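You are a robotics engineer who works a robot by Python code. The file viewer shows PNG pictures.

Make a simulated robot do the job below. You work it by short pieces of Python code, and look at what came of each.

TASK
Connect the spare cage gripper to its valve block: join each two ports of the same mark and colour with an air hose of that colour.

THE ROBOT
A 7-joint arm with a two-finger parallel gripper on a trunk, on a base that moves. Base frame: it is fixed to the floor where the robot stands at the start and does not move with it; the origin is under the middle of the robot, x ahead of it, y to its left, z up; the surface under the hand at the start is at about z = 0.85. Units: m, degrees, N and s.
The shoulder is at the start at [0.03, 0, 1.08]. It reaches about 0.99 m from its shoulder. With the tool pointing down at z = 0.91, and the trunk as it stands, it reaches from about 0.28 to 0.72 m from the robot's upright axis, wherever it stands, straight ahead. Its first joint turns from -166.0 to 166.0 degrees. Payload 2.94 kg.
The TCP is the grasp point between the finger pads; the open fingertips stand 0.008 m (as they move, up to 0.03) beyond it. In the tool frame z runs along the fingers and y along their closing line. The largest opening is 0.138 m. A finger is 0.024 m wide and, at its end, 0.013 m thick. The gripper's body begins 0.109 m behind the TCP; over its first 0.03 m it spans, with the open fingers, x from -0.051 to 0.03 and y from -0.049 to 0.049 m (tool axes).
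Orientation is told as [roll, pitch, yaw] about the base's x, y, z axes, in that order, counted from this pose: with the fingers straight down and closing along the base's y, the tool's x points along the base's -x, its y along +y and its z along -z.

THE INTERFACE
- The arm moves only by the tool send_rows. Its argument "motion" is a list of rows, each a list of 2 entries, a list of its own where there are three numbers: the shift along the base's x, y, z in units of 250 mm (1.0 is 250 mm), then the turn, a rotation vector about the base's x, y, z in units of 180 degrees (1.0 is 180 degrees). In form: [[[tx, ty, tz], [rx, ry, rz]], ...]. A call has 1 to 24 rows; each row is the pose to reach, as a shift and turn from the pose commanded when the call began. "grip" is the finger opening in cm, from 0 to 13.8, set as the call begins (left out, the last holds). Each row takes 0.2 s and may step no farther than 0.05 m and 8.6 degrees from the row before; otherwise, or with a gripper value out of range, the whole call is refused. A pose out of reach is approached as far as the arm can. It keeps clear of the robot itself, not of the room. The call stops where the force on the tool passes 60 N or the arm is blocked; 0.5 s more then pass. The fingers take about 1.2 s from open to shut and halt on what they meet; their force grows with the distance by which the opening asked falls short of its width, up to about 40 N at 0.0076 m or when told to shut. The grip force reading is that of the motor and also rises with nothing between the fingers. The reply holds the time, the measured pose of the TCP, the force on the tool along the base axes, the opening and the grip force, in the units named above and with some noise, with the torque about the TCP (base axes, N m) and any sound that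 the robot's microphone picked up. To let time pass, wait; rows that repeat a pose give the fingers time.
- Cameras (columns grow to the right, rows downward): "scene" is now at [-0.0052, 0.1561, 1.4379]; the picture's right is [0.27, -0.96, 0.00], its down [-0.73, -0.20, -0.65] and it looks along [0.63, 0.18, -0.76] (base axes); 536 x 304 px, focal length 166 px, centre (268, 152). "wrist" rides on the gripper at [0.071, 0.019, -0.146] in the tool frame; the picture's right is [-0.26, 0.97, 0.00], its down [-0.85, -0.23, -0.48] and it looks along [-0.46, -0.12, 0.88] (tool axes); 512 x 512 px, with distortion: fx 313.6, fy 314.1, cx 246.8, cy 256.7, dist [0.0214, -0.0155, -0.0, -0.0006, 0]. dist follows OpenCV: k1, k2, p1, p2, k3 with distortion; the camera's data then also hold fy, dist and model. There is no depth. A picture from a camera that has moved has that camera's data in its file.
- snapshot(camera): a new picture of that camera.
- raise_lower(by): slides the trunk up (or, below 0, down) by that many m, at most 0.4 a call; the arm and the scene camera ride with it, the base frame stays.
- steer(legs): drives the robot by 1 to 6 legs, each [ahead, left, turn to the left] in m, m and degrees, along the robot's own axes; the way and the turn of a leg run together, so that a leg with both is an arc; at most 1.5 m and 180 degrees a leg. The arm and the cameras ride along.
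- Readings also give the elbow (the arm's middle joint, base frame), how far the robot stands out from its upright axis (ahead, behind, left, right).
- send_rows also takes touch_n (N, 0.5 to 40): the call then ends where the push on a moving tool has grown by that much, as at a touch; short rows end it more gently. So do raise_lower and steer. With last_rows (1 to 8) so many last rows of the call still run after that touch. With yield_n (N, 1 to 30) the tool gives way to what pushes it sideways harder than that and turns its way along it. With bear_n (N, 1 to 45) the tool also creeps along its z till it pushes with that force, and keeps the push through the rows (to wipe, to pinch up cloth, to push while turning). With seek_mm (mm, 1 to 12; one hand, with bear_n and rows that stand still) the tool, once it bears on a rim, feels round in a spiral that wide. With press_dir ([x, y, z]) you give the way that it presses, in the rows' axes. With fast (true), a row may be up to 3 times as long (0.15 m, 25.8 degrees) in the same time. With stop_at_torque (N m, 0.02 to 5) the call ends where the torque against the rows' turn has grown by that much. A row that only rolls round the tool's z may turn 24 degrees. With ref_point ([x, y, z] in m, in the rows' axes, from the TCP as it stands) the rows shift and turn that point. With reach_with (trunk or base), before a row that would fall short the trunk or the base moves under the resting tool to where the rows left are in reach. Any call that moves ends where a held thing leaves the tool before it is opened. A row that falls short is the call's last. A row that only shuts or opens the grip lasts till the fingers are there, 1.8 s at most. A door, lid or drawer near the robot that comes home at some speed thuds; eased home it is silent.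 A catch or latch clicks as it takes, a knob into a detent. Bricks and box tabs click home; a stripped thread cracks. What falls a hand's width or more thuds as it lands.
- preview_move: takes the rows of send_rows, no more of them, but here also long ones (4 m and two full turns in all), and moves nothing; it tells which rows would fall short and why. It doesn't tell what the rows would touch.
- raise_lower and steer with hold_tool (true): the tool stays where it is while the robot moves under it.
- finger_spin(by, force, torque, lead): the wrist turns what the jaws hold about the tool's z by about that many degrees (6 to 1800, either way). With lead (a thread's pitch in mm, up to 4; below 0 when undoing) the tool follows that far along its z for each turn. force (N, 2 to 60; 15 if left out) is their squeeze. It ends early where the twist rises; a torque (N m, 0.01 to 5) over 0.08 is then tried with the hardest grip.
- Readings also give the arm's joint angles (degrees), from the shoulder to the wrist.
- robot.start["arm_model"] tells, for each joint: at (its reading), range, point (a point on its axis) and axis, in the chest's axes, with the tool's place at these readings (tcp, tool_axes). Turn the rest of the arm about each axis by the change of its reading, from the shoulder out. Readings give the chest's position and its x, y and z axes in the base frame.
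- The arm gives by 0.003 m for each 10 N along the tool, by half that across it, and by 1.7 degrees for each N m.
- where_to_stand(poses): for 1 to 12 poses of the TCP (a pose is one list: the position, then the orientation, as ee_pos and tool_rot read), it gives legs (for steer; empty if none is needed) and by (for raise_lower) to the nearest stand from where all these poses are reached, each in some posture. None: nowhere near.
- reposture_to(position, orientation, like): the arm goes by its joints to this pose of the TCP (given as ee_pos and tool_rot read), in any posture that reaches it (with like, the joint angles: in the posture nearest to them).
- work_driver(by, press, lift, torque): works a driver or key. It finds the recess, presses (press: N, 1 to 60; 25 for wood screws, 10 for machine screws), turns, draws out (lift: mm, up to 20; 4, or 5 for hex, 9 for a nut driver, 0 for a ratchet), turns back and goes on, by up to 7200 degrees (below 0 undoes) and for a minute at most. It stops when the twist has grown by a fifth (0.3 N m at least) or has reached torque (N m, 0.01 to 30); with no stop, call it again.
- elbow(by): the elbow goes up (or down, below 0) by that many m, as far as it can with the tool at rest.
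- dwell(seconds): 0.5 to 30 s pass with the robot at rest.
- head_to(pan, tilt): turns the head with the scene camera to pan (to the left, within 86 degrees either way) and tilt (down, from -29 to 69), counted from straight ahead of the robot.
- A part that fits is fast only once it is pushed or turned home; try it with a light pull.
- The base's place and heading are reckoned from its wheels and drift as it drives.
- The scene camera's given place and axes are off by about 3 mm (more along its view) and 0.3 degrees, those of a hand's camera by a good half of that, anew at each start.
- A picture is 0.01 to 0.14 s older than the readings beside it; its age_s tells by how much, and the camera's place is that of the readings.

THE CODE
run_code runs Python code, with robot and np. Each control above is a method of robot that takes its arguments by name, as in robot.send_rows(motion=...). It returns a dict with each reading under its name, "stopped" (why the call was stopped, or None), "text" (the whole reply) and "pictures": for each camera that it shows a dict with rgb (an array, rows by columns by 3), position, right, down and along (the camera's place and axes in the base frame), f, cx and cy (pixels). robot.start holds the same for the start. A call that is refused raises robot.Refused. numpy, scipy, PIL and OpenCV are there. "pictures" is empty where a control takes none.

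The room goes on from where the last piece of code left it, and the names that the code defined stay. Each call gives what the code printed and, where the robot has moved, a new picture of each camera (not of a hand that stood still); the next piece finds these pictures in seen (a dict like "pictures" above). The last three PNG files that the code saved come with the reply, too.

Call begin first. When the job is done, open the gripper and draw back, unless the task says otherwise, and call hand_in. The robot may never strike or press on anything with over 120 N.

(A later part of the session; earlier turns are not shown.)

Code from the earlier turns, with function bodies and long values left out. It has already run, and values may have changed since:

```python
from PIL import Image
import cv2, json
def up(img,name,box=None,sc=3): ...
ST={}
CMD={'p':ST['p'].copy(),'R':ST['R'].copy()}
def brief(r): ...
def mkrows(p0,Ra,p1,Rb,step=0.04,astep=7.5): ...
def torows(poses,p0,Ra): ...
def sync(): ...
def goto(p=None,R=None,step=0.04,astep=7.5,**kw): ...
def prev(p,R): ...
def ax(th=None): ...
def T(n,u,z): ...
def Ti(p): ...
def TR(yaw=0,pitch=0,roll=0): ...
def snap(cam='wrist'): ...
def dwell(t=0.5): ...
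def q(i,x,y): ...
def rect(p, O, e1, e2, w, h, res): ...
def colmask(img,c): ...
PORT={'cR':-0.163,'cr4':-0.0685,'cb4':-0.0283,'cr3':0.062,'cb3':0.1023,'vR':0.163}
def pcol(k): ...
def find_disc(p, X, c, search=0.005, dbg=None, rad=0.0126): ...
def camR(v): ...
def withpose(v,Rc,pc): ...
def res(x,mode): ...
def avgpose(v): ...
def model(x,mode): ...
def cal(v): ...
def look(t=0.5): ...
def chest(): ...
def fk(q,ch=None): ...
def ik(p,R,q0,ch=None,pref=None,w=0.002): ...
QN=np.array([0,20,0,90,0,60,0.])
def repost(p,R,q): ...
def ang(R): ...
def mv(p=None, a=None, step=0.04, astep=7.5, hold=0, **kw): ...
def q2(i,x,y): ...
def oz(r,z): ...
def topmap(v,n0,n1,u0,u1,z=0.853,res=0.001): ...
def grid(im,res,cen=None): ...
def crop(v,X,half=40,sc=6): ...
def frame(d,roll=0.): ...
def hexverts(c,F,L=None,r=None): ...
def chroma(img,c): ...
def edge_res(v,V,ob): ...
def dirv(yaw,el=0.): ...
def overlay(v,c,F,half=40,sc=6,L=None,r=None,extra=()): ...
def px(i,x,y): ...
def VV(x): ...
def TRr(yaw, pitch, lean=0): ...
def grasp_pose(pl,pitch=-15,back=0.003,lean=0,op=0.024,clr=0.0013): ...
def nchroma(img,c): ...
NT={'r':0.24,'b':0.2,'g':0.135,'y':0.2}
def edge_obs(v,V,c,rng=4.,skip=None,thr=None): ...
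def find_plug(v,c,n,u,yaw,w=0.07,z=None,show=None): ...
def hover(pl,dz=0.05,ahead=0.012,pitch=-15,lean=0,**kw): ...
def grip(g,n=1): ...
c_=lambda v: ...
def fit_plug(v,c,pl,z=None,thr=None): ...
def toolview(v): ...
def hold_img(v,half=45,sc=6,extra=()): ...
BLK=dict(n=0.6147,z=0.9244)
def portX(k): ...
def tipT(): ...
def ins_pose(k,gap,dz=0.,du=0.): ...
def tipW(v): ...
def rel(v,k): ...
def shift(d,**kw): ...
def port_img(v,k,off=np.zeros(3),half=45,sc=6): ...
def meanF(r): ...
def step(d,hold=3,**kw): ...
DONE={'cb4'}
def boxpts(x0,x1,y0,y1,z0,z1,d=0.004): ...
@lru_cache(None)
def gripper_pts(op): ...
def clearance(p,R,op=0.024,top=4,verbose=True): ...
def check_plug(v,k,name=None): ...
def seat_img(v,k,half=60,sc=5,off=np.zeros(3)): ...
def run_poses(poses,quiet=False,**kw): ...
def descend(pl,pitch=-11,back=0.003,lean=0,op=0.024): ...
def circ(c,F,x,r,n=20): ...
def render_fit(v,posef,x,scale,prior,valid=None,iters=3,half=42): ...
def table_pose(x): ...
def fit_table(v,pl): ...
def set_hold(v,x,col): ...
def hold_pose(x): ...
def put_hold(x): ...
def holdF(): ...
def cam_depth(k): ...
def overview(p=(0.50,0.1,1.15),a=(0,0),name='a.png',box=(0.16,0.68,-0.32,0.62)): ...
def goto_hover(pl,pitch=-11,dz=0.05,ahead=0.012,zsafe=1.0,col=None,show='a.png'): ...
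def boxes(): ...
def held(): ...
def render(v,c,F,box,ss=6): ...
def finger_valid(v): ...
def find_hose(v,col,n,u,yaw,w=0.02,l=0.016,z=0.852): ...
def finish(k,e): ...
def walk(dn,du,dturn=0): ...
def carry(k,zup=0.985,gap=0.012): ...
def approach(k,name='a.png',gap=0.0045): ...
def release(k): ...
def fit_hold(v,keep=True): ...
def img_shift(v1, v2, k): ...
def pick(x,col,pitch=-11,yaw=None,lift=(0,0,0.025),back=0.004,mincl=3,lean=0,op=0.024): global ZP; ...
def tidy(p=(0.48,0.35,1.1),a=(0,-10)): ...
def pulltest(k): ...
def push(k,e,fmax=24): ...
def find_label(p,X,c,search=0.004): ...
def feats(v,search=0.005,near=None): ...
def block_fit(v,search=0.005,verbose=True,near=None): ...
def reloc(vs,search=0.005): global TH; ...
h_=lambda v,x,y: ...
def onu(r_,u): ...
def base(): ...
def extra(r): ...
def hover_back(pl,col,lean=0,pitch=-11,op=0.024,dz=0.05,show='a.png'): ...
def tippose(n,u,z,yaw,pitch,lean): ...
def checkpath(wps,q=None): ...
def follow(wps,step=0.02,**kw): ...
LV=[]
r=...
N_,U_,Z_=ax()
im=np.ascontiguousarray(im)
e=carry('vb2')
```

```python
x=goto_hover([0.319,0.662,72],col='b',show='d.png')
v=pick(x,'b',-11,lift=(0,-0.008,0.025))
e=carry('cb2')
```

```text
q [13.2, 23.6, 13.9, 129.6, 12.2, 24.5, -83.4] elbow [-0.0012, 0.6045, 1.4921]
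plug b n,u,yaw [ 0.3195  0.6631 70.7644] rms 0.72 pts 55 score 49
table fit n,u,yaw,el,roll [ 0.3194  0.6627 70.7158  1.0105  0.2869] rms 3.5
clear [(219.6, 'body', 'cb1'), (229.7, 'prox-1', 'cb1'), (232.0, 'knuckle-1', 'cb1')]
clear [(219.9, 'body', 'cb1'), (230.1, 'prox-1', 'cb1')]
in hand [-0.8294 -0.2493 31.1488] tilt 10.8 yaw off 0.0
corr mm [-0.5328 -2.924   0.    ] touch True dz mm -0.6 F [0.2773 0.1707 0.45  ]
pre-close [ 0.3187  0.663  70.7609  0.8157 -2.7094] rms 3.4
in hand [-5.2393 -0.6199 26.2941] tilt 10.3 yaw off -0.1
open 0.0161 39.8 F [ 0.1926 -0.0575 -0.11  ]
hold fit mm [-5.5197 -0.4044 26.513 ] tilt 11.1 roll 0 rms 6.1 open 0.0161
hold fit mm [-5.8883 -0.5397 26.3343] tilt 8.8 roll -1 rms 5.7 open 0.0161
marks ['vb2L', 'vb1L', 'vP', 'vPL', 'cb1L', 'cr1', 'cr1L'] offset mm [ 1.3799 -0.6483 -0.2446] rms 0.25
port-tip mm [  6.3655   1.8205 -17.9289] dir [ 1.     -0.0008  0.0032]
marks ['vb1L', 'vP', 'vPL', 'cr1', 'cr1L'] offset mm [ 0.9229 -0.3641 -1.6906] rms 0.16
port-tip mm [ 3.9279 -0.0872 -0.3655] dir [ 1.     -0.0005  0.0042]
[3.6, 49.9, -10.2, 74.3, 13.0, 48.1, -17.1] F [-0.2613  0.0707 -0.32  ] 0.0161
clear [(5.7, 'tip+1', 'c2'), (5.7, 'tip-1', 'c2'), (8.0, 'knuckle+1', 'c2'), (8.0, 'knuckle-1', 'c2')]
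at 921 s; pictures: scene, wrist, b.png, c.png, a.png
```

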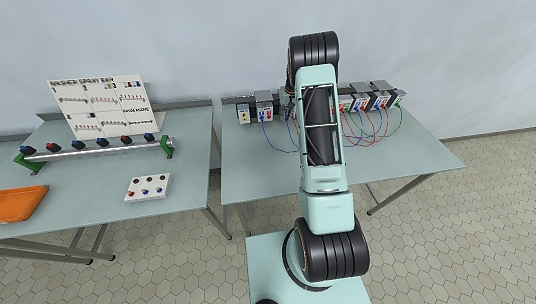

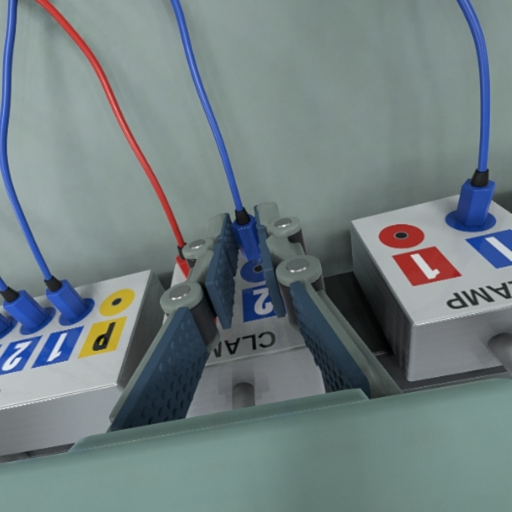

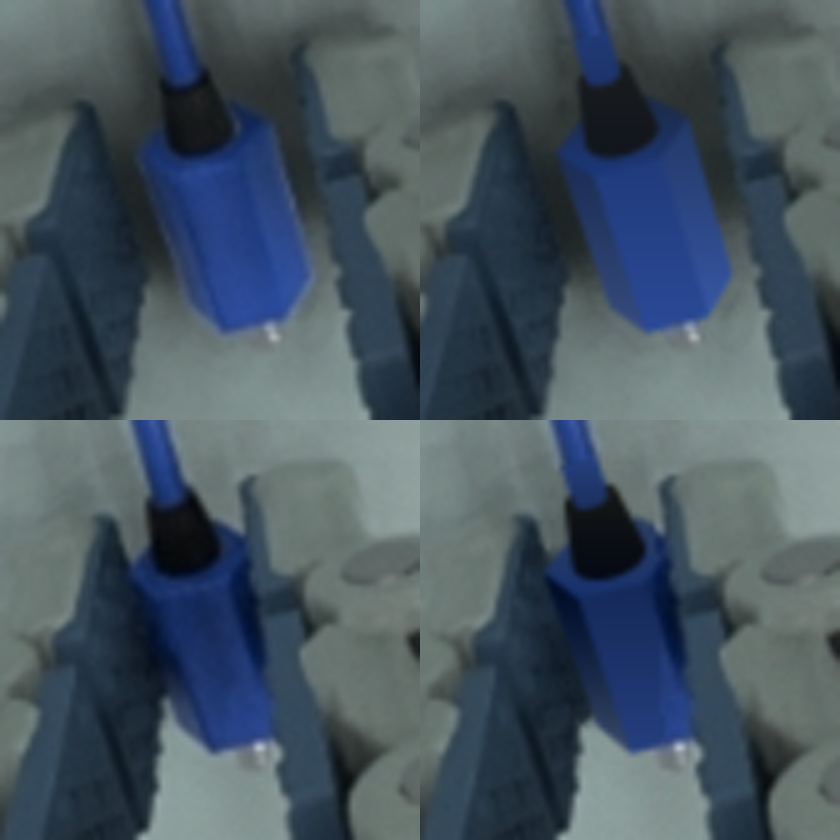

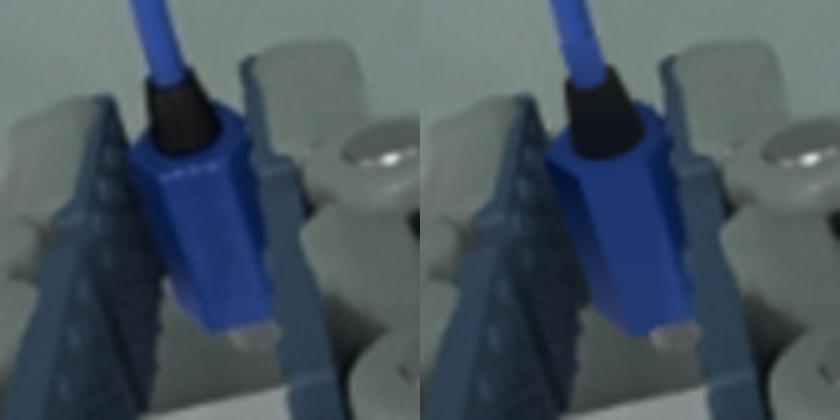

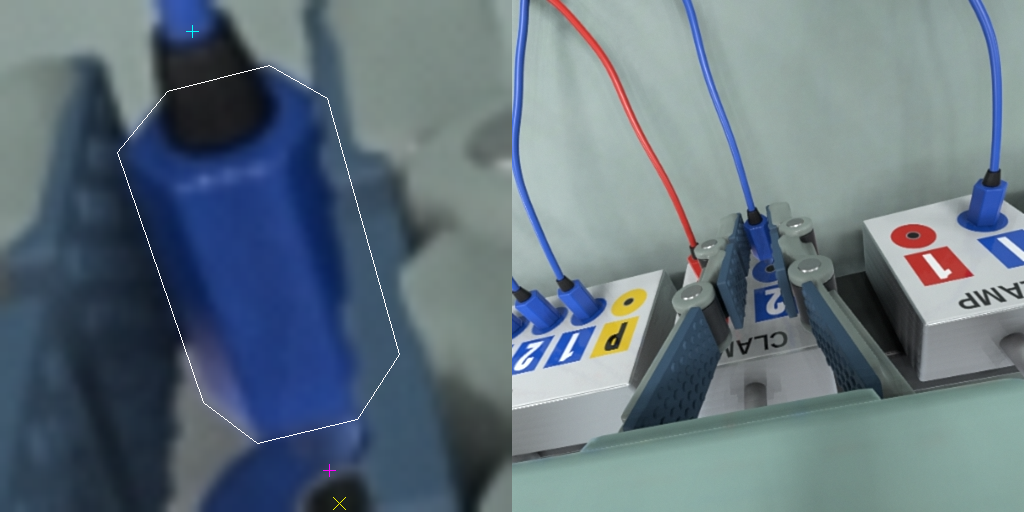

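```python
ok=finish('cb2',e)
print(ok, DONE)
```

```text
| ['heard: snap']
0:(0.0 -0.2 0.2) 2:(-0.8 -1.1 0.2) 4:(-2.9 -1.4 0.2) 6:(-4.8 -1.2 0.8) 8:(-6.6 -0.9 0.7) 10:(-9.2 -0.7 2.0) 12:(-11.5 0.2 1.7) 14:(-10.0 -1.0 1.1)SNAP 16:(-11.2 -1.3 1.4) 18:(-14.9 -1.0 1.7) 20:(-18.9 -0.1 4.7)
seated depth [-9.8855  0.0024 -0.1828] snap True
pull [ 3.79   -0.9436 -0.62  ] label shift px [0.25 0.75]
rest [ 0.8992 -0.4074  0.33  ]
OK 0.0161
released 0.0202 0.0 [ 0.406  -0.0069  0.58  ] []
True {'vR', 'vb4', 'vr2', 'cb3', 'cr3', 'cr2', 'vb3', 'vb2', 'cb4', 'cR', 'vb1', 'vr4', 'cb1', 'vr3', 'cb2', 'cr4'}
at 935 s; pictures: scene, wrist, b.png
```

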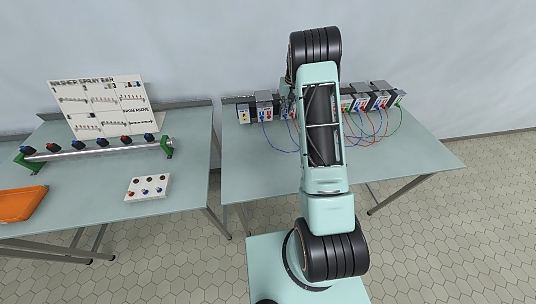

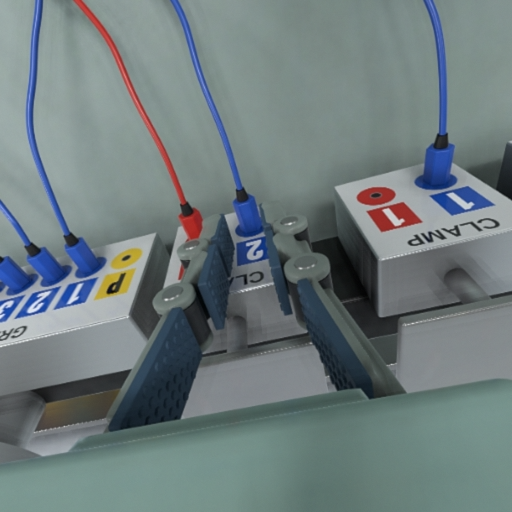

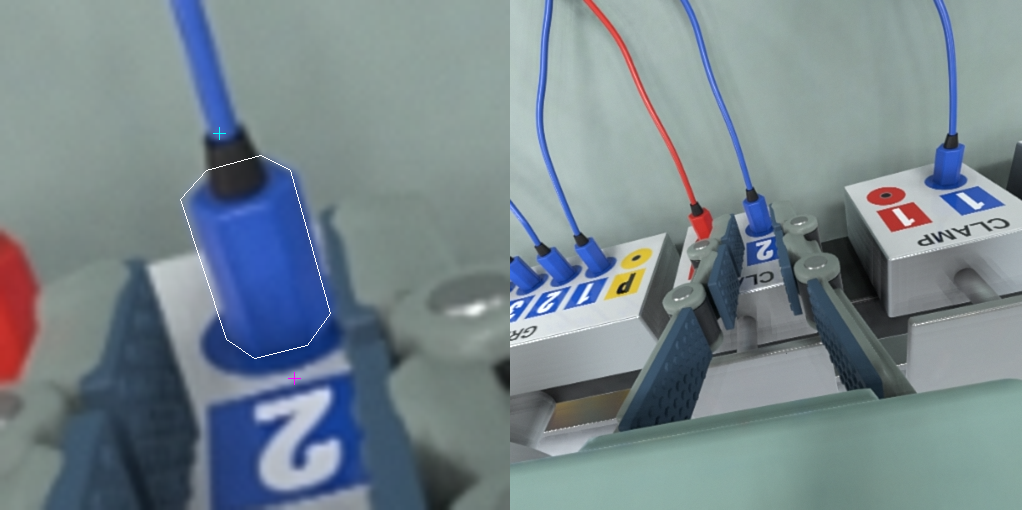

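```python
print(base())
print({k:np.round(v,4) for k,v in PORT.items()})
```

```text
[-0.0869  0.622 ]
{'cR': np.float64(-0.17), 'cr4': np.float64(-0.075), 'cb4': np.float64(-0.035), 'cr3': np.float64(0.055), 'cb3': np.float64(0.095), 'vR': np.float64(0.155), 'vr4': np.float64(0.185), 'vr3': np.float64(0.215), 'vr2': np.float64(0.245), 'vr1': np.float64(0.275), 'vb4': np.float64(0.305), 'vb3': np.float64(0.335), 'vb2': np.float64(0.365), 'vb1': np.float64(0.395), 'vP': np.float64(0.425), 'cP': np.float64(0.7504), 'cb1': np.float64(0.6551), 'cr1': np.float64(0.6154), 'cb2': np.float64(0.525), 'cr2': np.float64(0.485)}
at 935 s; pictures: none, as the robot has not moved
```

```python
print(Ti(CMD['p']),ang(CMD['R']),ST['r']['joint angles'],QN, NT)
```

```text
[0.5884 0.5273 0.9905] [ 0.     -8.8261  0.    ] [3.3, 48.0, -10.7, 70.6, 12.0, 53.6, -15.7] [ 0. 20.  0. 90.  0. 60.  0.] {'r': 0.24, 'b': 0.17, 'g': 0.135, 'y': 0.2}
at 935 s; pictures: none, as the robot has not moved
```

```python
mv((0.53,0.55,1.06),(0,-8),quiet=True)
r=mv((0.40,0.60,1.2),(0,-8),quiet=True); print(r['joint angles'],r['elbow'])
walk(0,-0.155)
walk(0.10,0)
print(base(),Ti(CMD['p']))
```

```text
[-9.7, 6.8, -14.7, 99.0, 2.9, 66.4, -5.1] [-0.1022, 0.6179, 1.5293]
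t 939.2 pos [0.3096 0.5105 1.1995] rot [0.6, -7.8, 10.6] F [-0.3, 0.5, -0.4] T [0.01, 0.04, 0.02] open 0.0204 ff 0.0 stop None
   | stops so far: 1
base n,u [-0.0891  0.4675] heading 11.3 chest z 1.1774
t 940.6 pos [0.4064 0.5311 1.1981] rot [0.5, -7.9, 10.6] F [0.4, -0.6, 0.0] T [-0.02, 0.02, 0.02] open 0.0204 ff 0.0 stop None
   | stops so far: 1
base n,u [0.0119 0.4653] heading 11.4 chest z 1.1757
[0.0119 0.4653] [0.4995 0.4447 1.1981]
at 941 s; pictures: scene, wrist
```

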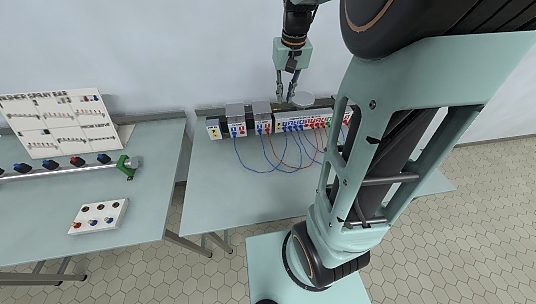

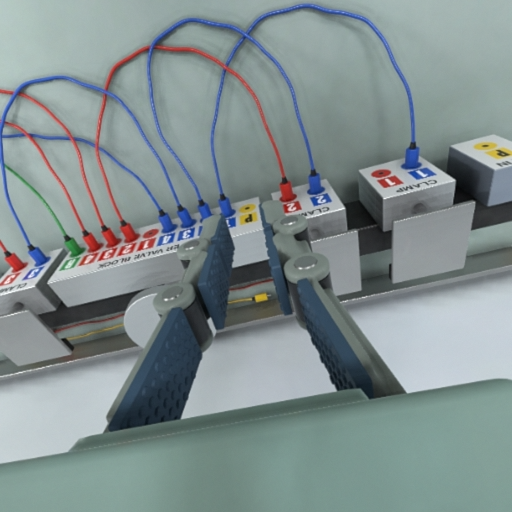

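```python
mv((0.46,0.445,1.15),(0,-8),quiet=True)
walk(0.05,0)
print(base())
vs=[]
for u in (0.56,0.36):
    mv((0.52,u,1.03),(0,-14),quiet=True); vs.append(look())
reloc(vs)
print(base())
```

```text
t 942.6 pos [0.4166 0.533  1.1505] rot [0.0, -7.7, 10.6] F [-0.1, -0.3, -1.0] T [0.01, 0.03, -0.01] open 0.0204 ff 0.1 stop None
   | stops so far: 1
base n,u [0.059  0.4676] heading 11.3 chest z 1.176
[0.059  0.4676]
16 obs ['cP', 'cb1', 'cb2', 'cr2', 'vP', 'vR', 'vb1', 'vb2', 'vb3', 'vb4', 'vr3', 'vr4'] rms 0.21 dn,du,dz mm [ 0.1453  0.8184 -0.513 ] dyaw -0.0814859359405381
TH 10.8170338931477 {'n': 0.6158010465267687, 'z': np.float64(0.9251918430276291)} du 0.0015948979365317806
[0.0586 0.4677]
at 947 s; pictures: scene, wrist
```

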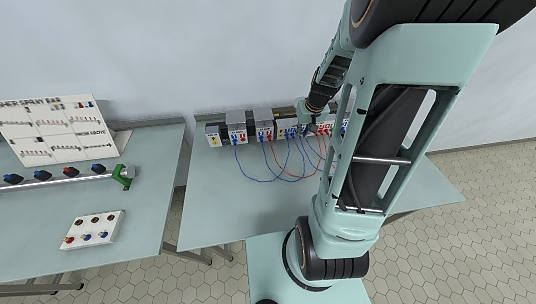

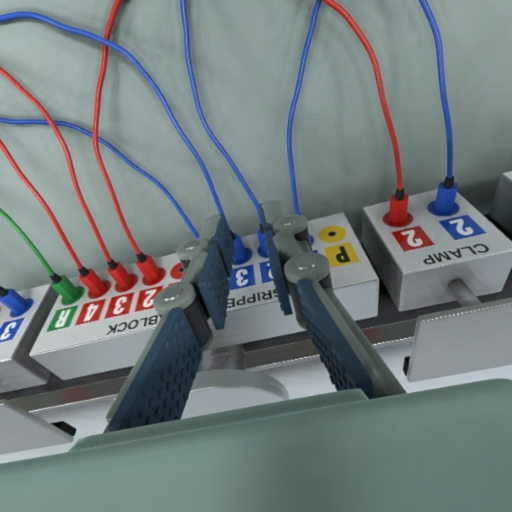

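```python
q0=np.array(ST['r']['joint angles']); print(q0)
for lean in (0,-2,-3,-4,-5):
  for pitch in (-11,):
    p,R=grasp_pose([0.817,0.49,90],pitch,0.004,lean,0.024,0)
    for h in (0.2,0.15,0.05,0):
        q,e1,e2=ik(p+[0,0,h],R,np.array([0,60,0,40,0,70,-90.]))
        print(lean,h,q.round(0),round(e1,4),round(e2,2),clearance(p+[0,0,h],R,verbose=False))
    clearance(p,R)
    print('fingers dir',Ti(R[:,2]))
```

```text
[  7.2  12.7 -10.5 123.1  12.2  31.7 -26.4]
0 0.2 [  4.  71.   2.  11.  10.  95. -91.] 0.0201 3.42 34.1
0 0.15 [  4.  75.   2.  11.   9.  92. -92.] 0.0144 2.48 34.1
0 0.05 [  4.  83.   2.  11.   9.  85. -94.] 0.0089 1.53 6.0
0 0 [  4.  87.   2.  11.   9.  81. -94.] 0.009 1.55 2.9
clear [(2.9, 'cam', 'flange'), (18.6, 'knuckle-1', 'rail'), (27.6, 'tip-1', 'rail'), (30.4, 'prox-1', 'rail')]
fingers dir [ 0.      0.1908 -0.9816]
-2 0.2 [  4.  71.   1.  11.  10.  94. -92.] 0.0146 2.49 38.6
-2 0.15 [  4.  75.   2.  11.   9.  91. -93.] 0.0089 1.53 38.6
-2 0.05 [  4.  83.   2.  11.   9.  84. -94.] 0.0033 0.57 4.3
-2 0 [  4.  87.   2.  11.   9.  80. -95.] 0.0033 0.58 -3.2
clear [(-3.2, 'cam', 'flange'), (19.4, 'knuckle-1', 'rail'), (27.4, 'tip-1', 'rail'), (33.5, 'prox-1', 'rail')]
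fingers dir [ 0.0343  0.1908 -0.981 ]
-3 0.2 [  4.  71.   2.  11.  10.  94. -92.] 0.0118 2.02 40.9
-3 0.15 [  4.  75.   2.  11.   9.  91. -93.] 0.0061 1.05 40.9
-3 0.05 [  4.  83.   2.  11.   9.  84. -94.] 0.0005 0.08 3.7
-3 0 [  4.  87.   2.  11.   9.  80. -95.] 0.0005 0.09 -5.9
clear [(-5.9, 'cam', 'flange'), (19.9, 'knuckle-1', 'rail'), (27.4, 'tip-1', 'rail'), (31.8, 'body', 'platec2')]
fingers dir [ 0.0514  0.1908 -0.9803]
-4 0.2 [  4.  71.   2.  11.  10.  93. -92.] 0.009 1.54 43.2
-4 0.15 [  4.  75.   2.  11.   9.  90. -93.] 0.0033 0.57 43.2
-4 0.05 [  4.  76.   2.  24.   9.  77. -96.] 0.0 0.0 3.1
-4 0 [  4.  81.   2.  23.   9.  73. -96.] 0.0 0.0 -8.8
clear [(-8.8, 'cam', 'flange'), (20.4, 'knuckle-1', 'rail'), (27.3, 'tip-1', 'rail'), (28.8, 'body', 'platec2')]
fingers dir [ 0.0685  0.1908 -0.9792]
-5 0.2 [  4.  71.   2.  11.   9.  93. -92.] 0.0062 1.07 45.5
-5 0.15 [  4.  75.   2.  11.   9.  90. -93.] 0.0005 0.09 45.5
-5 0.05 [  4.  73.   2.  30.  10.  73. -96.] 0.0 0.0 2.5
-5 0 [  4.  78.   2.  30.  10.  69. -97.] 0.0 0.0 -9.9
clear [(-9.9, 'cam', 'flange'), (20.9, 'knuckle-1', 'rail'), (25.7, 'body', 'platec2'), (27.3, 'tip-1', 'rail')]
fingers dir [ 0.0856  0.1908 -0.9779]
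at 947 s; pictures: none, as the robot has not moved
```

```python
mv((0.55,0.47,1.16),(0,-8),quiet=True)
r=mv((0.70,0.47,1.17),(90,-11),quiet=True,grip=2.4); print(r['joint angles'])
p,R=tippose(0.79,0.50,1.10,90,-11,-5); r=goto(p,R,quiet=True,step=0.02); print(r['joint angles'])
v=look(); 
im=topmap(v,0.66,0.92,0.1,0.7,z=0.856,res=0.0006); Image.fromarray(im).save('a.png')
```

```text
@lru_cache(None)
[8.8, 41.1, 8.0, 52.9, 5.6, 86.9, -92.7]
[3.9, 62.7, 7.7, 19.2, 4.0, 93.8, -90.3]
at 953 s; pictures: scene, wrist, a.png
```

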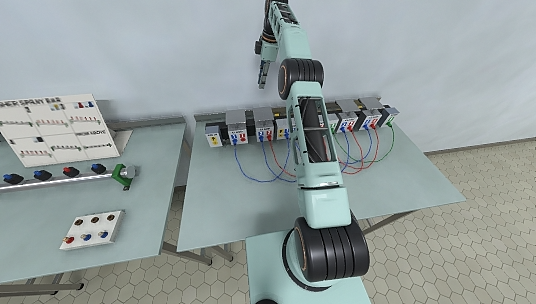

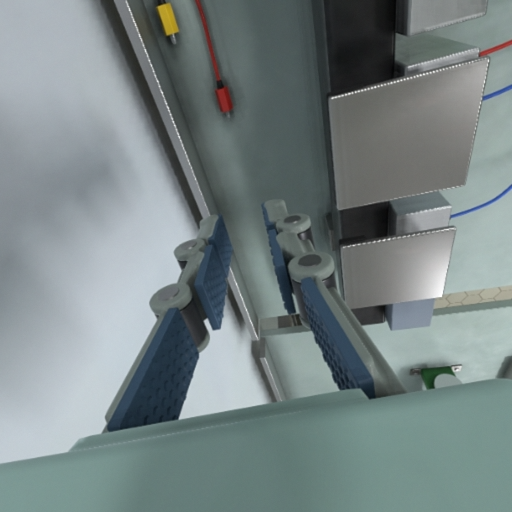

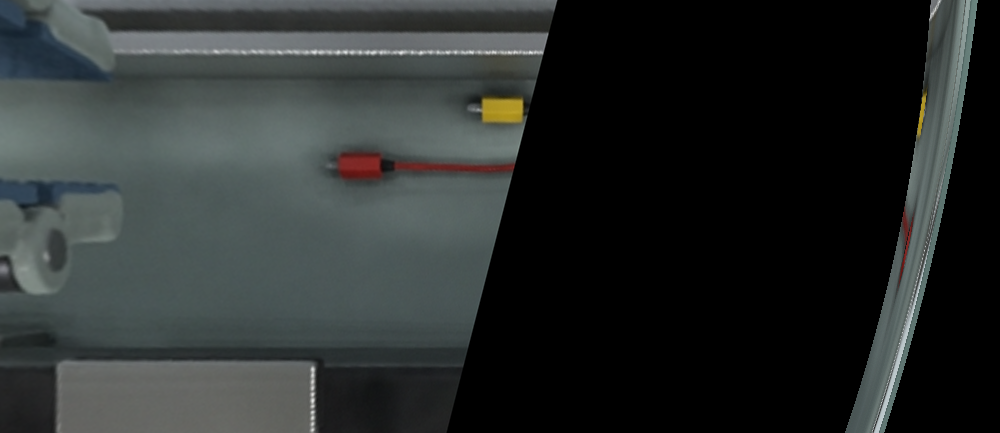

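```python
def clearance(p,R,op=0.024,top=4,verbose=True):
    M=np.stack(ax(),0); out=[]
    for gn,P in gripper_pts(op).items():
        Q=(p+P@R.T)@M.T
        for bn,b in boxes().items():
            lo=np.array(b[0::2]);hi=np.array(b[1::2]); d=np.maximum(lo-Q,Q-hi)
            if bn=='flange':
                c=(lo+hi)/2; d=np.c_[np.hypot(Q[:,0]-c[0],Q[:,1]-c[1])-0.065,d[:,2]]
            sd=np.where((d<=0).all(1),d.max(1),np.linalg.norm(np.maximum(d,0),axis=1)); out.append((round(float(sd.min()*1000),1),gn,bn))
    out.sort()
    if verbose: print('clear',out[:top])
    return out[0][0]
print(boxes())
walk(0.007,0)
v=look(); xr=find_plug(v,'r',0.821,0.484,90)
for lean in (-3,-4,-5):
    p,R=grasp_pose(xr,-11,0.004,lean,0.024,0)
    for h in (0.15,0.05,0):
        q,e1,e2=ik(p+[0,0,h],R,np.array([0,60,0,40,0,70,-90.]))
        print(lean,h,q.round(0),round(e1,4),round(e2,2),clearance(p+[0,0,h],R,verbose=False))
    clearance(p,R)
    print(robot.preview_move(motion=torows([(p+[0,0,h],R) for h in (0.15,0.05,0,-0.004)],CMD['p'],CMD['R']))['text'])
```

```text
{'vent': (0.6158010465267687, 0.6671010465267687, np.float64(-0.20040510206346823), np.float64(-0.1404051020634682), 0.894, 0.99), 'c4': (0.6158010465267687, 0.6671010465267687, np.float64(-0.09640510206346822), np.float64(-0.011405102063468219), 0.894, 0.99), 'platec4': (0.6271010465267687, 0.7261010465267687, np.float64(-0.09990510206346823), np.float64(-0.007905102063468221), 1.008, 1.027), 'c3': (0.6158010465267687, 0.6671010465267687, np.float64(0.03459489793653178), np.float64(0.11859489793653179), 0.894, 0.99), 'platec3': (0.6271010465267687, 0.7261010465267687, np.float64(0.030594897936531792), np.float64(0.12259489793653179), 1.008, 1.027), 'valve': (0.6158010465267687, 0.6671010465267687, np.float64(0.1365948979365318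), np.float64(0.4465948979365318), 0.894, 0.99), 'c2': (0.6158010465267687, 0.6671010465267687, np.float64(0.4635948979365318), np.float64(0.5485948979365318), 0.894, 0.99), 'platec2': (0.6271010465267687, 0.7261010465267687, np.float64(0.46009489793653185), np.float64(0.5520948979365319), 1.008, 1.027), 'c1': (0.6158010465267687, 0.6671010465267687, np.float64(0.5935948979365318), np.float64(0.6785948979365318), 0.894, 0.99), 'platec1': (0.6271010465267687, 0.7261010465267687, np.float64(0.5900948979365318), np.float64(0.6820948979365319), 1.008, 1.027), 'air': (0.6158010465267687, 0.6671010465267687, np.float64(0.7225948979365318), np.float64(0.7825948979365318), 0.894, 0.99), 'beam': (0.6661010465267687, 0.7131010465267686, np.float64(-0.2084051020634682), np.float64(0.7915948979365318), 0.89, 0.972), 'flange': (0.6371010465267687, 0.7661010465267687, np.float64(0.22759489793653176), np.float64(0.35559489793653176), 0.97, 1.036), 'rail': (0.8691010465267687, 0.8911010465267687, np.float64(-0.3084051020634682), np.float64(0.8915948979365318), 0.85, 0.907), 'wall': (0.9011010465267687, 1.2011010465267686, np.float64(-1.9984051020634683), np.float64(2.0015948979365317), 0, 3), 'vR': (0.5828010465267687, 0.6158010465267687, np.float64(0.14869489793653176), np.float64(0.16469489793653178), np.float64(0.9171918430276291), np.float64(0.9331918430276291)), 'vb4': (0.5828010465267687, 0.6158010465267687, np.float64(0.29870287982519794), np.float64(0.31470287982519796), np.float64(0.9171918430276291), np.float64(0.9331918430276291)), 'vr2': (0.5828010465267687, 0.6158010465267687, np.float64(0.23869968706973152), np.float64(0.2546996870697315), np.float64(0.9171918430276291), np.float64(0.9331918430276291)), 'cb3': (0.5828010465267687, 0.6158010465267687, np.float64(0.08869170518106526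), np.float64(0.10469170518106524), np.float64(0.9171918430276291), np.float64(0.9331918430276291)), 'cr3': (0.5828010465267687, 0.6158010465267687, np.float64(0.04868957667742087), np.float64(0.06468957667742087), np.float64(0.9171918430276291), np.float64(0.9331918430276291)), 'cr2': (0.5828010465267687, 0.6158010465267687, np.float64(0.47871245809159746), np.float64(0.4947124580915975), np.float64(0.9171918430276291), np.float64(0.9331918430276291)), 'vb3': (0.5828010465267687, 0.6158010465267687, np.float64(0.3287044762029312), np.float64(0.3447044762029312), np.float64(0.9171918430276291), np.float64(0.9331918430276291)), 'vb2': (0.5828010465267687, 0.6158010465267687, np.float64(0.35870607258066445), np.float64(0.37470607258066446), np.float64(0.9171918430276291), np.float64(0.9331918430276291)), 'cb4': (0.5828010465267687, 0.6158010465267687, np.float64(-0.04131521245577881), np.float64(-0.025315212455778807), np.float64(0.9171918430276291), np.float64(0.9331918430276291)), 'cR': (0.5828010465267687, 0.6158010465267687, np.float64(-0.17632239615557846), np.float64(-0.16032239615557844), np.float64(0.9171918430276291), np.float64(0.9331918430276291)), 'vb1': (0.5828010465267687, 0.6158010465267687, np.float64(0.3887076689583977), np.float64(0.4047076689583977), np.float64(0.9171918430276291), np.float64(0.9331918430276291)), 'vr4': (0.5828010465267687, 0.6158010465267687, np.float64(0.17869649431426496), np.float64(0.19469649431426497), np.float64(0.9171918430276291), np.float64(0.9331918430276291)), 'cb1': (0.5828010465267687, 0.6158010465267687, np.float64(0.6488020236094556), np.float64(0.6648020236094556), np.float64(0.9171918430276291), np.float64(0.9331918430276291)), 'vr3': (0.5828010465267687, 0.6158010465267687, np.float64(0.2086980906919983), np.float64(0.2246980906919983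), np.float64(0.9171918430276291), np.float64(0.9331918430276291)), 'cb2': (0.5828010465267687, 0.6158010465267687, np.float64(0.518714586595242), np.float64(0.5347145865952421), np.float64(0.9171918430276291), np.float64(0.9331918430276291)), 'cr4': (0.5828010465267687, 0.6158010465267687, np.float64(-0.08131734095942314), np.float64(-0.06531734095942315), np.float64(0.9171918430276291), np.float64(0.9331918430276291))}
t 954.1 pos [0.6852 0.6346 1.1297] rot [-5.1, -10.8, 102.0] F [-1.1, 0.1, -0.3] T [0.02, -0.01, -0.02] open 0.0236 ff 0.1 stop None
   | stops so far: 1
base n,u [0.0661 0.4655] heading 11.7 chest z 1.1763
plug r n,u,yaw [ 0.821   0.4809 89.6124] rms 0.41 pts 31 score 30
-3 0.15 [  5.  75.   2.  11.   9.  91. -93.] 0.0047 0.82 37.3
-3 0.05 [  5.  79.   2.  19.   9.  80. -95.] 0.0 0.0 17.2
-3 0 [  5.  83.   2.  18.   9.  76. -96.] 0.0 0.0 9.4
clear [(9.4, 'cam', 'flange'), (16.0, 'knuckle-1', 'rail'), (23.5, 'tip-1', 'rail'), (33.3, 'prox-1', 'rail')]
would fall short: row 1, 2 (row 1: the arm is stretched; short by 0.043 m and 1.0 degrees; another posture of the arm reaches the last pose; with reach_with the robot looks for a place from which the rows are in reach)
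-4 0.15 [  5.  75.   2.  11.   9.  91. -93.] 0.002 0.34 39.6
-4 0.05 [  5.  75.   2.  27.   9.  75. -96.] 0.0 0.0 15.4
-4 0 [  5.  79.   2.  27.   9.  71. -97.] 0.0 0.0 6.7
clear [(6.7, 'cam', 'flange'), (16.5, 'knuckle-1', 'rail'), (23.4, 'tip-1', 'rail'), (32.7, 'body', 'platec2')]
would fall short: row 1 (row 1: the arm is stretched; short by 0.012 m and 0.0 degrees; another posture of the arm reaches the last pose; with reach_with the robot looks for a place from which the rows are in reach)
-5 0.15 [  5.  71.   2.  19.   9.  86. -94.] 0.0 0.0 41.9
-5 0.05 [  5.  72.   2.  32.  10.  72. -97.] 0.0 0.0 13.5
-5 0 [  5.  76.   2.  32.  10.  68. -98.] 0.0 0.0 4.1
clear [(4.1, 'cam', 'flange'), (17.0, 'knuckle-1', 'rail'), (23.4, 'tip-1', 'rail'), (29.5, 'body', 'platec2')]
every row is in reach
at 955 s; pictures: scene, wrist
```

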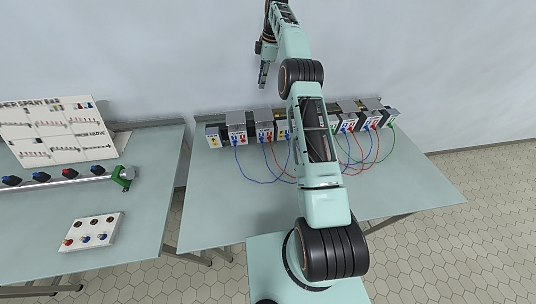

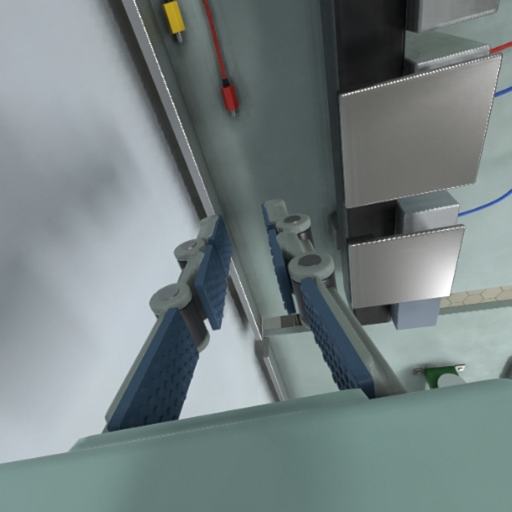

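```python
p,R=grasp_pose(xr,-11,0.004,-4,0.024,0); p=p+dirv(90)*0.012
p1=p+T(-0.015,0,0.15); print(clearance(p1,R))
r=goto(p1,R,step=0.02,quiet=True); print(r['joint angles'])
r=goto(p+[0,0,0.05],R,step=0.01,quiet=True,touch_n=4); print(r['joint angles'],r['stopped'],r['force'])
v=look(); x=find_plug(v,'r',*xr); x,im=fit_table(v,x)
Image.fromarray(np.hstack([np.vstack([im,np.zeros((92,840,3),np.uint8)]),v['rgb']])).save('a.png')
p,R=grasp_pose(x,-11,0.004,-4,0.024,0); clearance(p,R)
```

```text
clear [(44.6, 'knuckle+1', 'platec2'), (53.7, 'tip+1', 'platec2'), (54.6, 'body', 'wall'), (62.9, 'prox-1', 'wall')]
44.6
[5.7, 64.5, 8.0, 31.7, 4.0, 80.2, -92.7]
[5.3, 74.8, 8.0, 27.3, 3.5, 74.4, -93.9] None [-0.1, -0.8, -0.1]
plug r n,u,yaw [ 0.8211  0.4809 90.4404] rms 0.93 pts 55 score 45
table fit n,u,yaw,el,roll [ 0.8213  0.4805 89.8748  0.8609  1.2225] rms 3.6
clear [(7.1, 'cam', 'flange'), (16.1, 'knuckle-1', 'rail'), (23.1, 'tip-1', 'rail'), (33.1, 'body', 'platec2')]
at 961 s; pictures: scene, wrist, a.png
```

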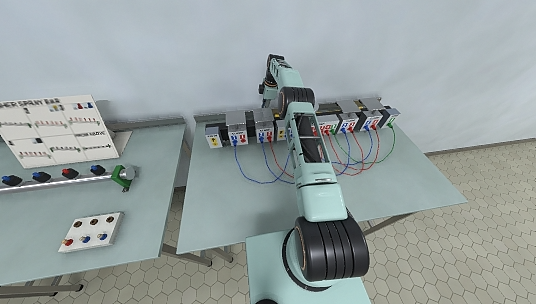

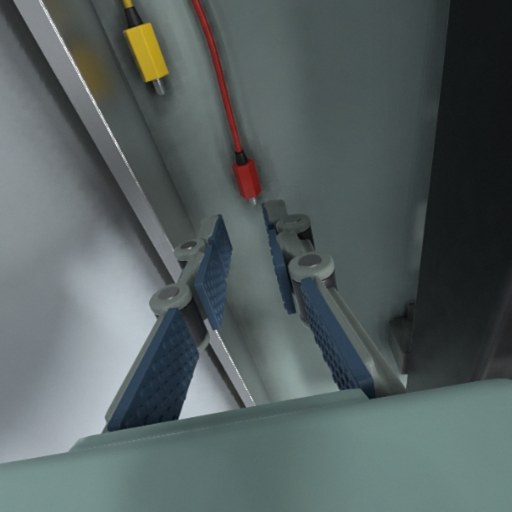

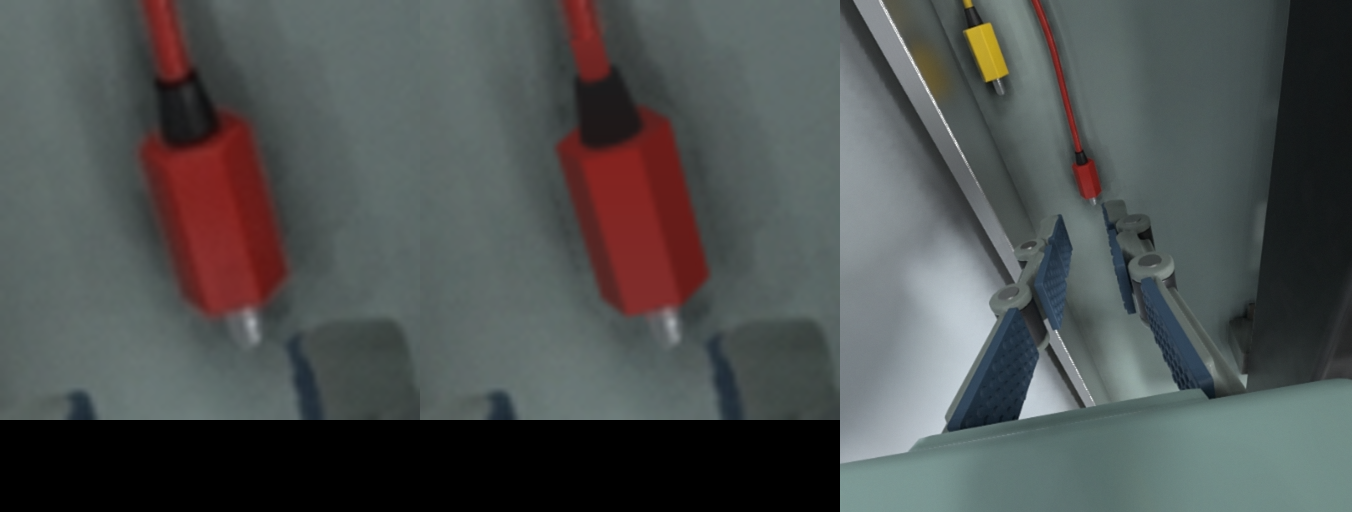

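```python
vy=v
try:
    xy=find_plug(vy,'y',0.853,0.396,90); xy,imy=fit_table(vy,xy); Image.fromarray(imy).save('c.png')
except Exception as ex: print('yellow',ex)
v2=pick(x,'r',lean=-4,lift=(-0.003,0,0.025))
```

```text
plug y n,u,yaw [ 0.8551  0.3958 89.3921] rms 0.76 pts 91 score 73
table fit n,u,yaw,el,roll [ 0.8555  0.3958 88.852  -0.0942  1.2988] rms 4.4
clear [(7.1, 'cam', 'flange'), (16.1, 'knuckle-1', 'rail')]
in hand [-4.092   1.8672 31.5972] tilt 9.9 yaw off 0.4
corr mm [-2.2302 -0.1093  0.    ] touch True dz mm -0.7 F [-0.1776  0.3495  0.31  ]
pre-close [ 0.8211  0.4813 90.4326  1.1445 -0.0693] rms 3.8
in hand [-4.2314 -0.567  27.7707] tilt 9.7 yaw off 0.6
open 0.0153 39.3 F [-0.0331  0.1998  1.35  ]
hold fit mm [-4.4392 -0.3192 29.1086] tilt 9.3 roll 15 rms 5.2 open 0.0153
at 970 s; pictures: scene, wrist, c.png, b.png
```

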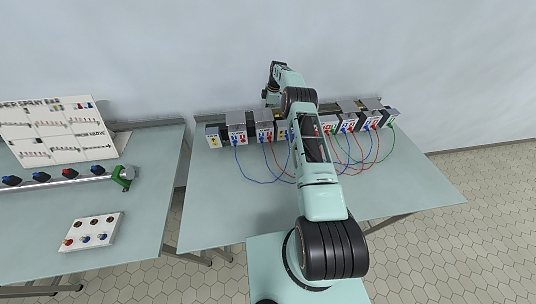

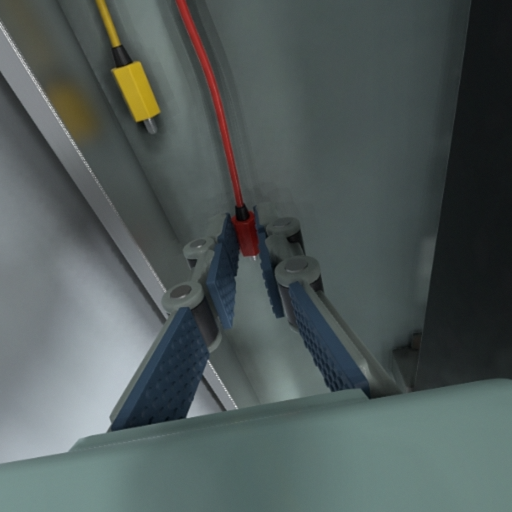

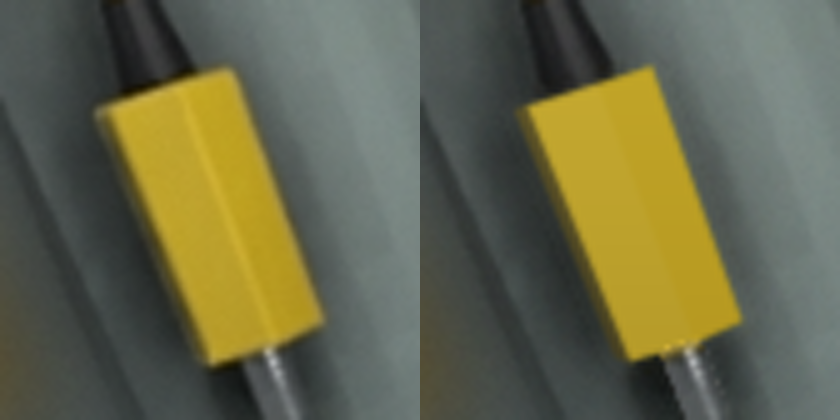

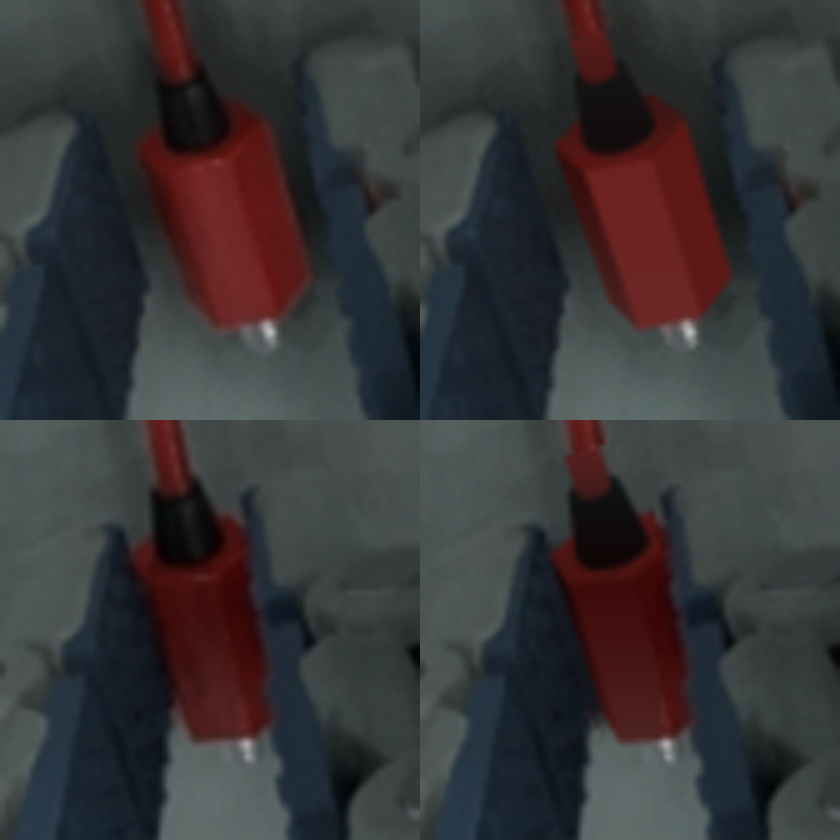

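```python
p,R=grasp_pose([0.800,0.505,90],-11,0.004,-4,0.024,0); clearance(p,R)
goto(CMD['p']-[0,0,0.015],step=0.008,quiet=True)
r=goto(p+[0,0,0.008],R,step=0.006,quiet=True,touch_n=4); print(r['stopped'],r['opening'])
r=goto(p-[0,0,0.003],R,step=0.002,quiet=True,touch_n=2.5); print(r['stopped'],r['opening'],Ti(ST['p']-p)*1000)
r=grip(2.4)
p,R=grasp_pose([0.800,0.505,90],-11,0.004,0,0.024,0); p=p+dirv(90)*0.012
goto(CMD['p']+[0,0,0.02],step=0.005,quiet=True)
r=goto(p+[0,0,0.05],R,step=0.01,quiet=True,touch_n=4); print(r['joint angles'],r['stopped'],r['force'])
v=look(); x=find_plug(v,'r',0.800,0.505,90); x,im=fit_table(v,x)
Image.fromarray(np.hstack([np.vstack([im,np.zeros((92,840,3),np.uint8)]),v['rgb']])).save('a.png')
p,R=grasp_pose(x,-11,0.004,0,0.024,0); clearance(p,R)
```

```text
clear [(11.0, 'cam', 'flange'), (11.8, 'body', 'platec2'), (29.4, 'body', 'beam'), (32.0, 'prox+1', 'platec2')]
None 0.0153
stopped in row 6: the force on the tool changed by as much as was asked; the commanded pose now lies on the row's line, as far along as the tool got 0.0153 [-0.4605 -0.3802 -0.1959]
[3.6, 74.8, 8.4, 27.4, 3.0, 78.3, -91.6] None [0.2, 0.5, 0.2]
plug r n,u,yaw [ 0.7993  0.504  89.0698] rms 0.93 pts 52 score 46
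table fit n,u,yaw,el,roll [ 0.7994  0.5037 88.9331  1.318   1.1836] rms 3.6
clear [(16.2, 'cam', 'flange'), (22.5, 'body', 'platec2'), (36.1, 'knuckle-1', 'rail'), (36.9, 'body', 'beam')]
at 978 s; pictures: scene, wrist, a.png
```

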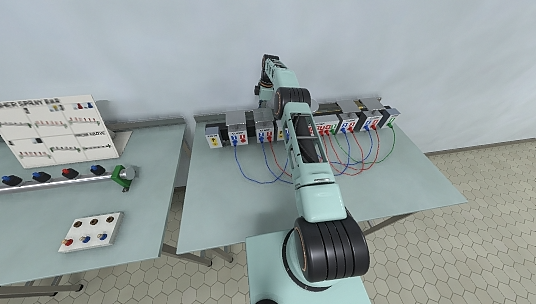

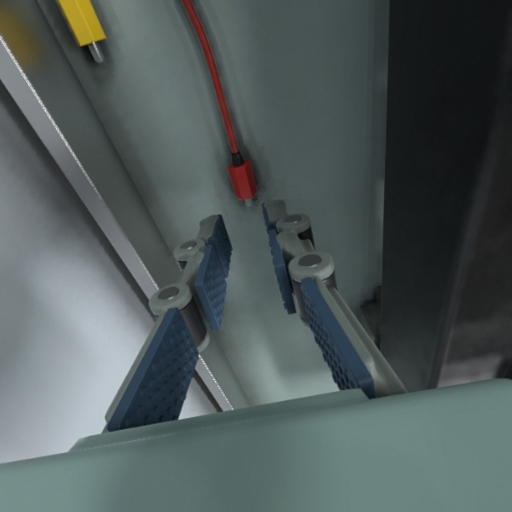

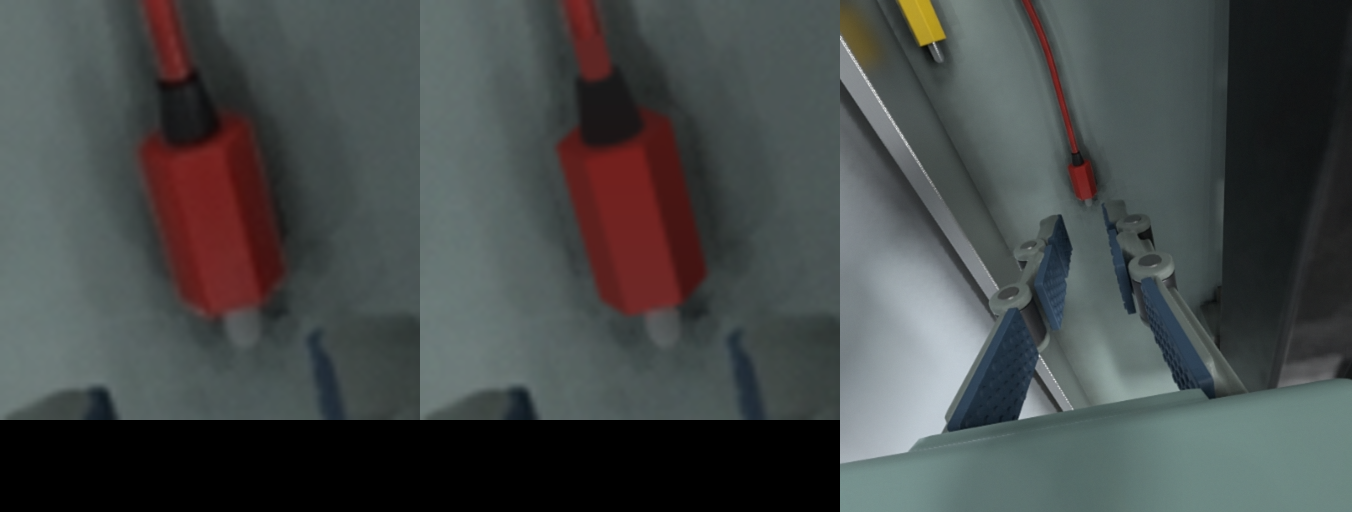

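```python
v2=pick(x,'r',lean=0,lift=(0,0,0.025))
W=[(0.795,0.505,0.96,90,-11,-3),(0.795,0.50,1.05,90,-11,-13),(0.795,0.49,1.22,90,-11,-35),(0.795,0.50,1.42,90,-11,-58),(0.795,0.56,1.66,90,-11,-80),(0.66,0.56,1.66,90,-11,-68)]
checkpath(W)
```

```text
clear [(16.2, 'cam', 'flange'), (22.5, 'body', 'platec2')]
in hand [-4.2403  0.7713 32.1576] tilt 9.8 yaw off 0.1
corr mm [-1.1977  0.3487  0.    ] touch True dz mm -1.3 F [ 0.1871 -0.0866  0.07  ]
pre-close [ 0.7992  0.5049 88.8281  0.8479  0.8796] rms 3.8
in hand [-4.6786 -0.0102 26.2967] tilt 10.3 yaw off 0.0
open 0.016 39.3 F [-0.0945  0.0384  0.52  ]
hold fit mm [-5.0774 -0.3069 26.3975] tilt 11.0 roll -1 rms 5.0 open 0.0160
(0.795, 0.505, 0.96, 90, -11, -3) [  5.  63.   9.  41.   3.  73. -92.] 0.0 0.0 elbow [0.43 0.45 1.31] cl 29.5
(0.795, 0.5, 1.05, 90, -11, -13) [  7.  47.   9.  58.   5.  62. -95.] 0.0 0.0 elbow [0.38 0.44 1.4 ] cl 52.0
(0.795, 0.49, 1.22, 90, -11, -35) [  11.   25.   10.   76.   12.   46. -102.] 0.0 0.0 elbow [0.27 0.44 1.49] cl 88.0
(0.795, 0.5, 1.42, 90, -11, -58) [  12.   11.   11.   76.   19.   37. -108.] 0.0 0.0 elbow [0.2  0.45 1.52] cl 93.3
(0.795, 0.56, 1.66, 90, -11, -80) [  2.  13.   9.  49.   5.  38. -95.] 0.0 0.0 elbow [0.21 0.47 1.52] cl 100.3
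(0.66, 0.56, 1.66, 90, -11, -68) [  3.  -1.   9.  55.   6.  58. -91.] 0.0 0.0 elbow [0.12 0.47 1.54] cl 231.3
every row is in reach
at 987 s; pictures: scene, wrist, b.png
```

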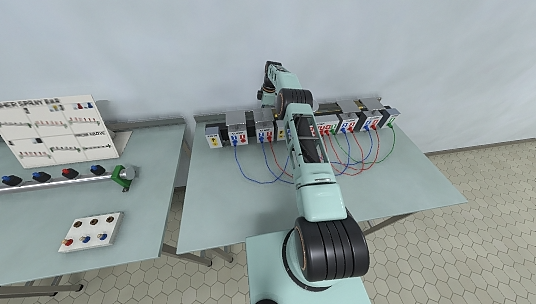

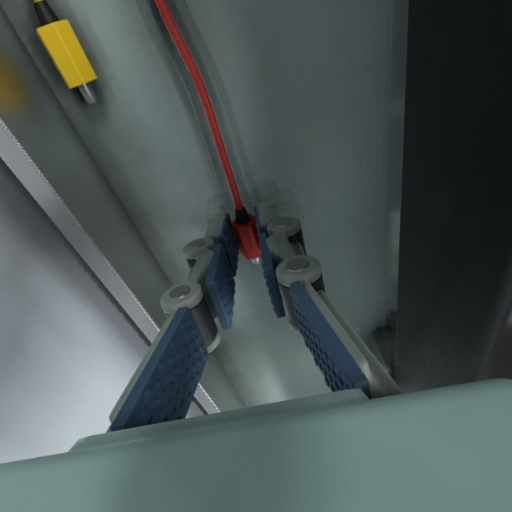

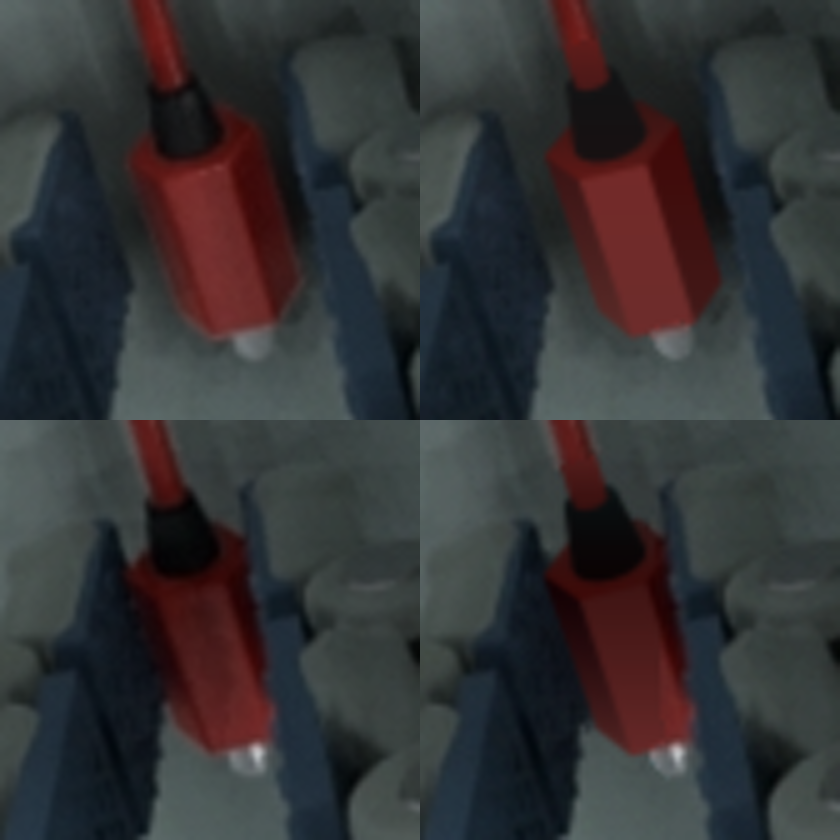

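```python
follow(W[:3],touch_n=3.5); held()
s1=snap('scene')
follow(W[3:5],touch_n=4); held(); dwell(1.5)
s=snap('scene'); up(s['rgb'],'a.png',(170,0,400,160),5)
```

```text
(0.795, 0.505, 0.96, 90, -11, -3) F [0.0, -0.1, -0.1] open 0.016 q [5.6, 63.7, 9.4, 40.4, 2.9, 74.0, -92.3]
(0.795, 0.5, 1.05, 90, -11, -13) F [0.5, 0.1, 0.2] open 0.016 q [8.3, 47.4, 11.0, 57.8, 3.6, 62.9, -94.0]
(0.795, 0.49, 1.22, 90, -11, -35) F [-1.0, -0.1, 0.1] open 0.016 q [15.3, 25.0, 15.8, 75.7, 8.6, 46.2, -100.2]
(0.795, 0.5, 1.42, 90, -11, -58) F [0.9, 0.5, -0.9] open 0.016 q [19.6, 11.4, 19.4, 75.9, 15.3, 37.1, -105.6]
(0.795, 0.56, 1.66, 90, -11, -80) F [0.1, -0.6, -0.6] open 0.016 q [8.3, 13.3, 18.2, 49.7, 1.1, 37.6, -93.2]
at 1022 s; pictures: scene, wrist, a.png
```

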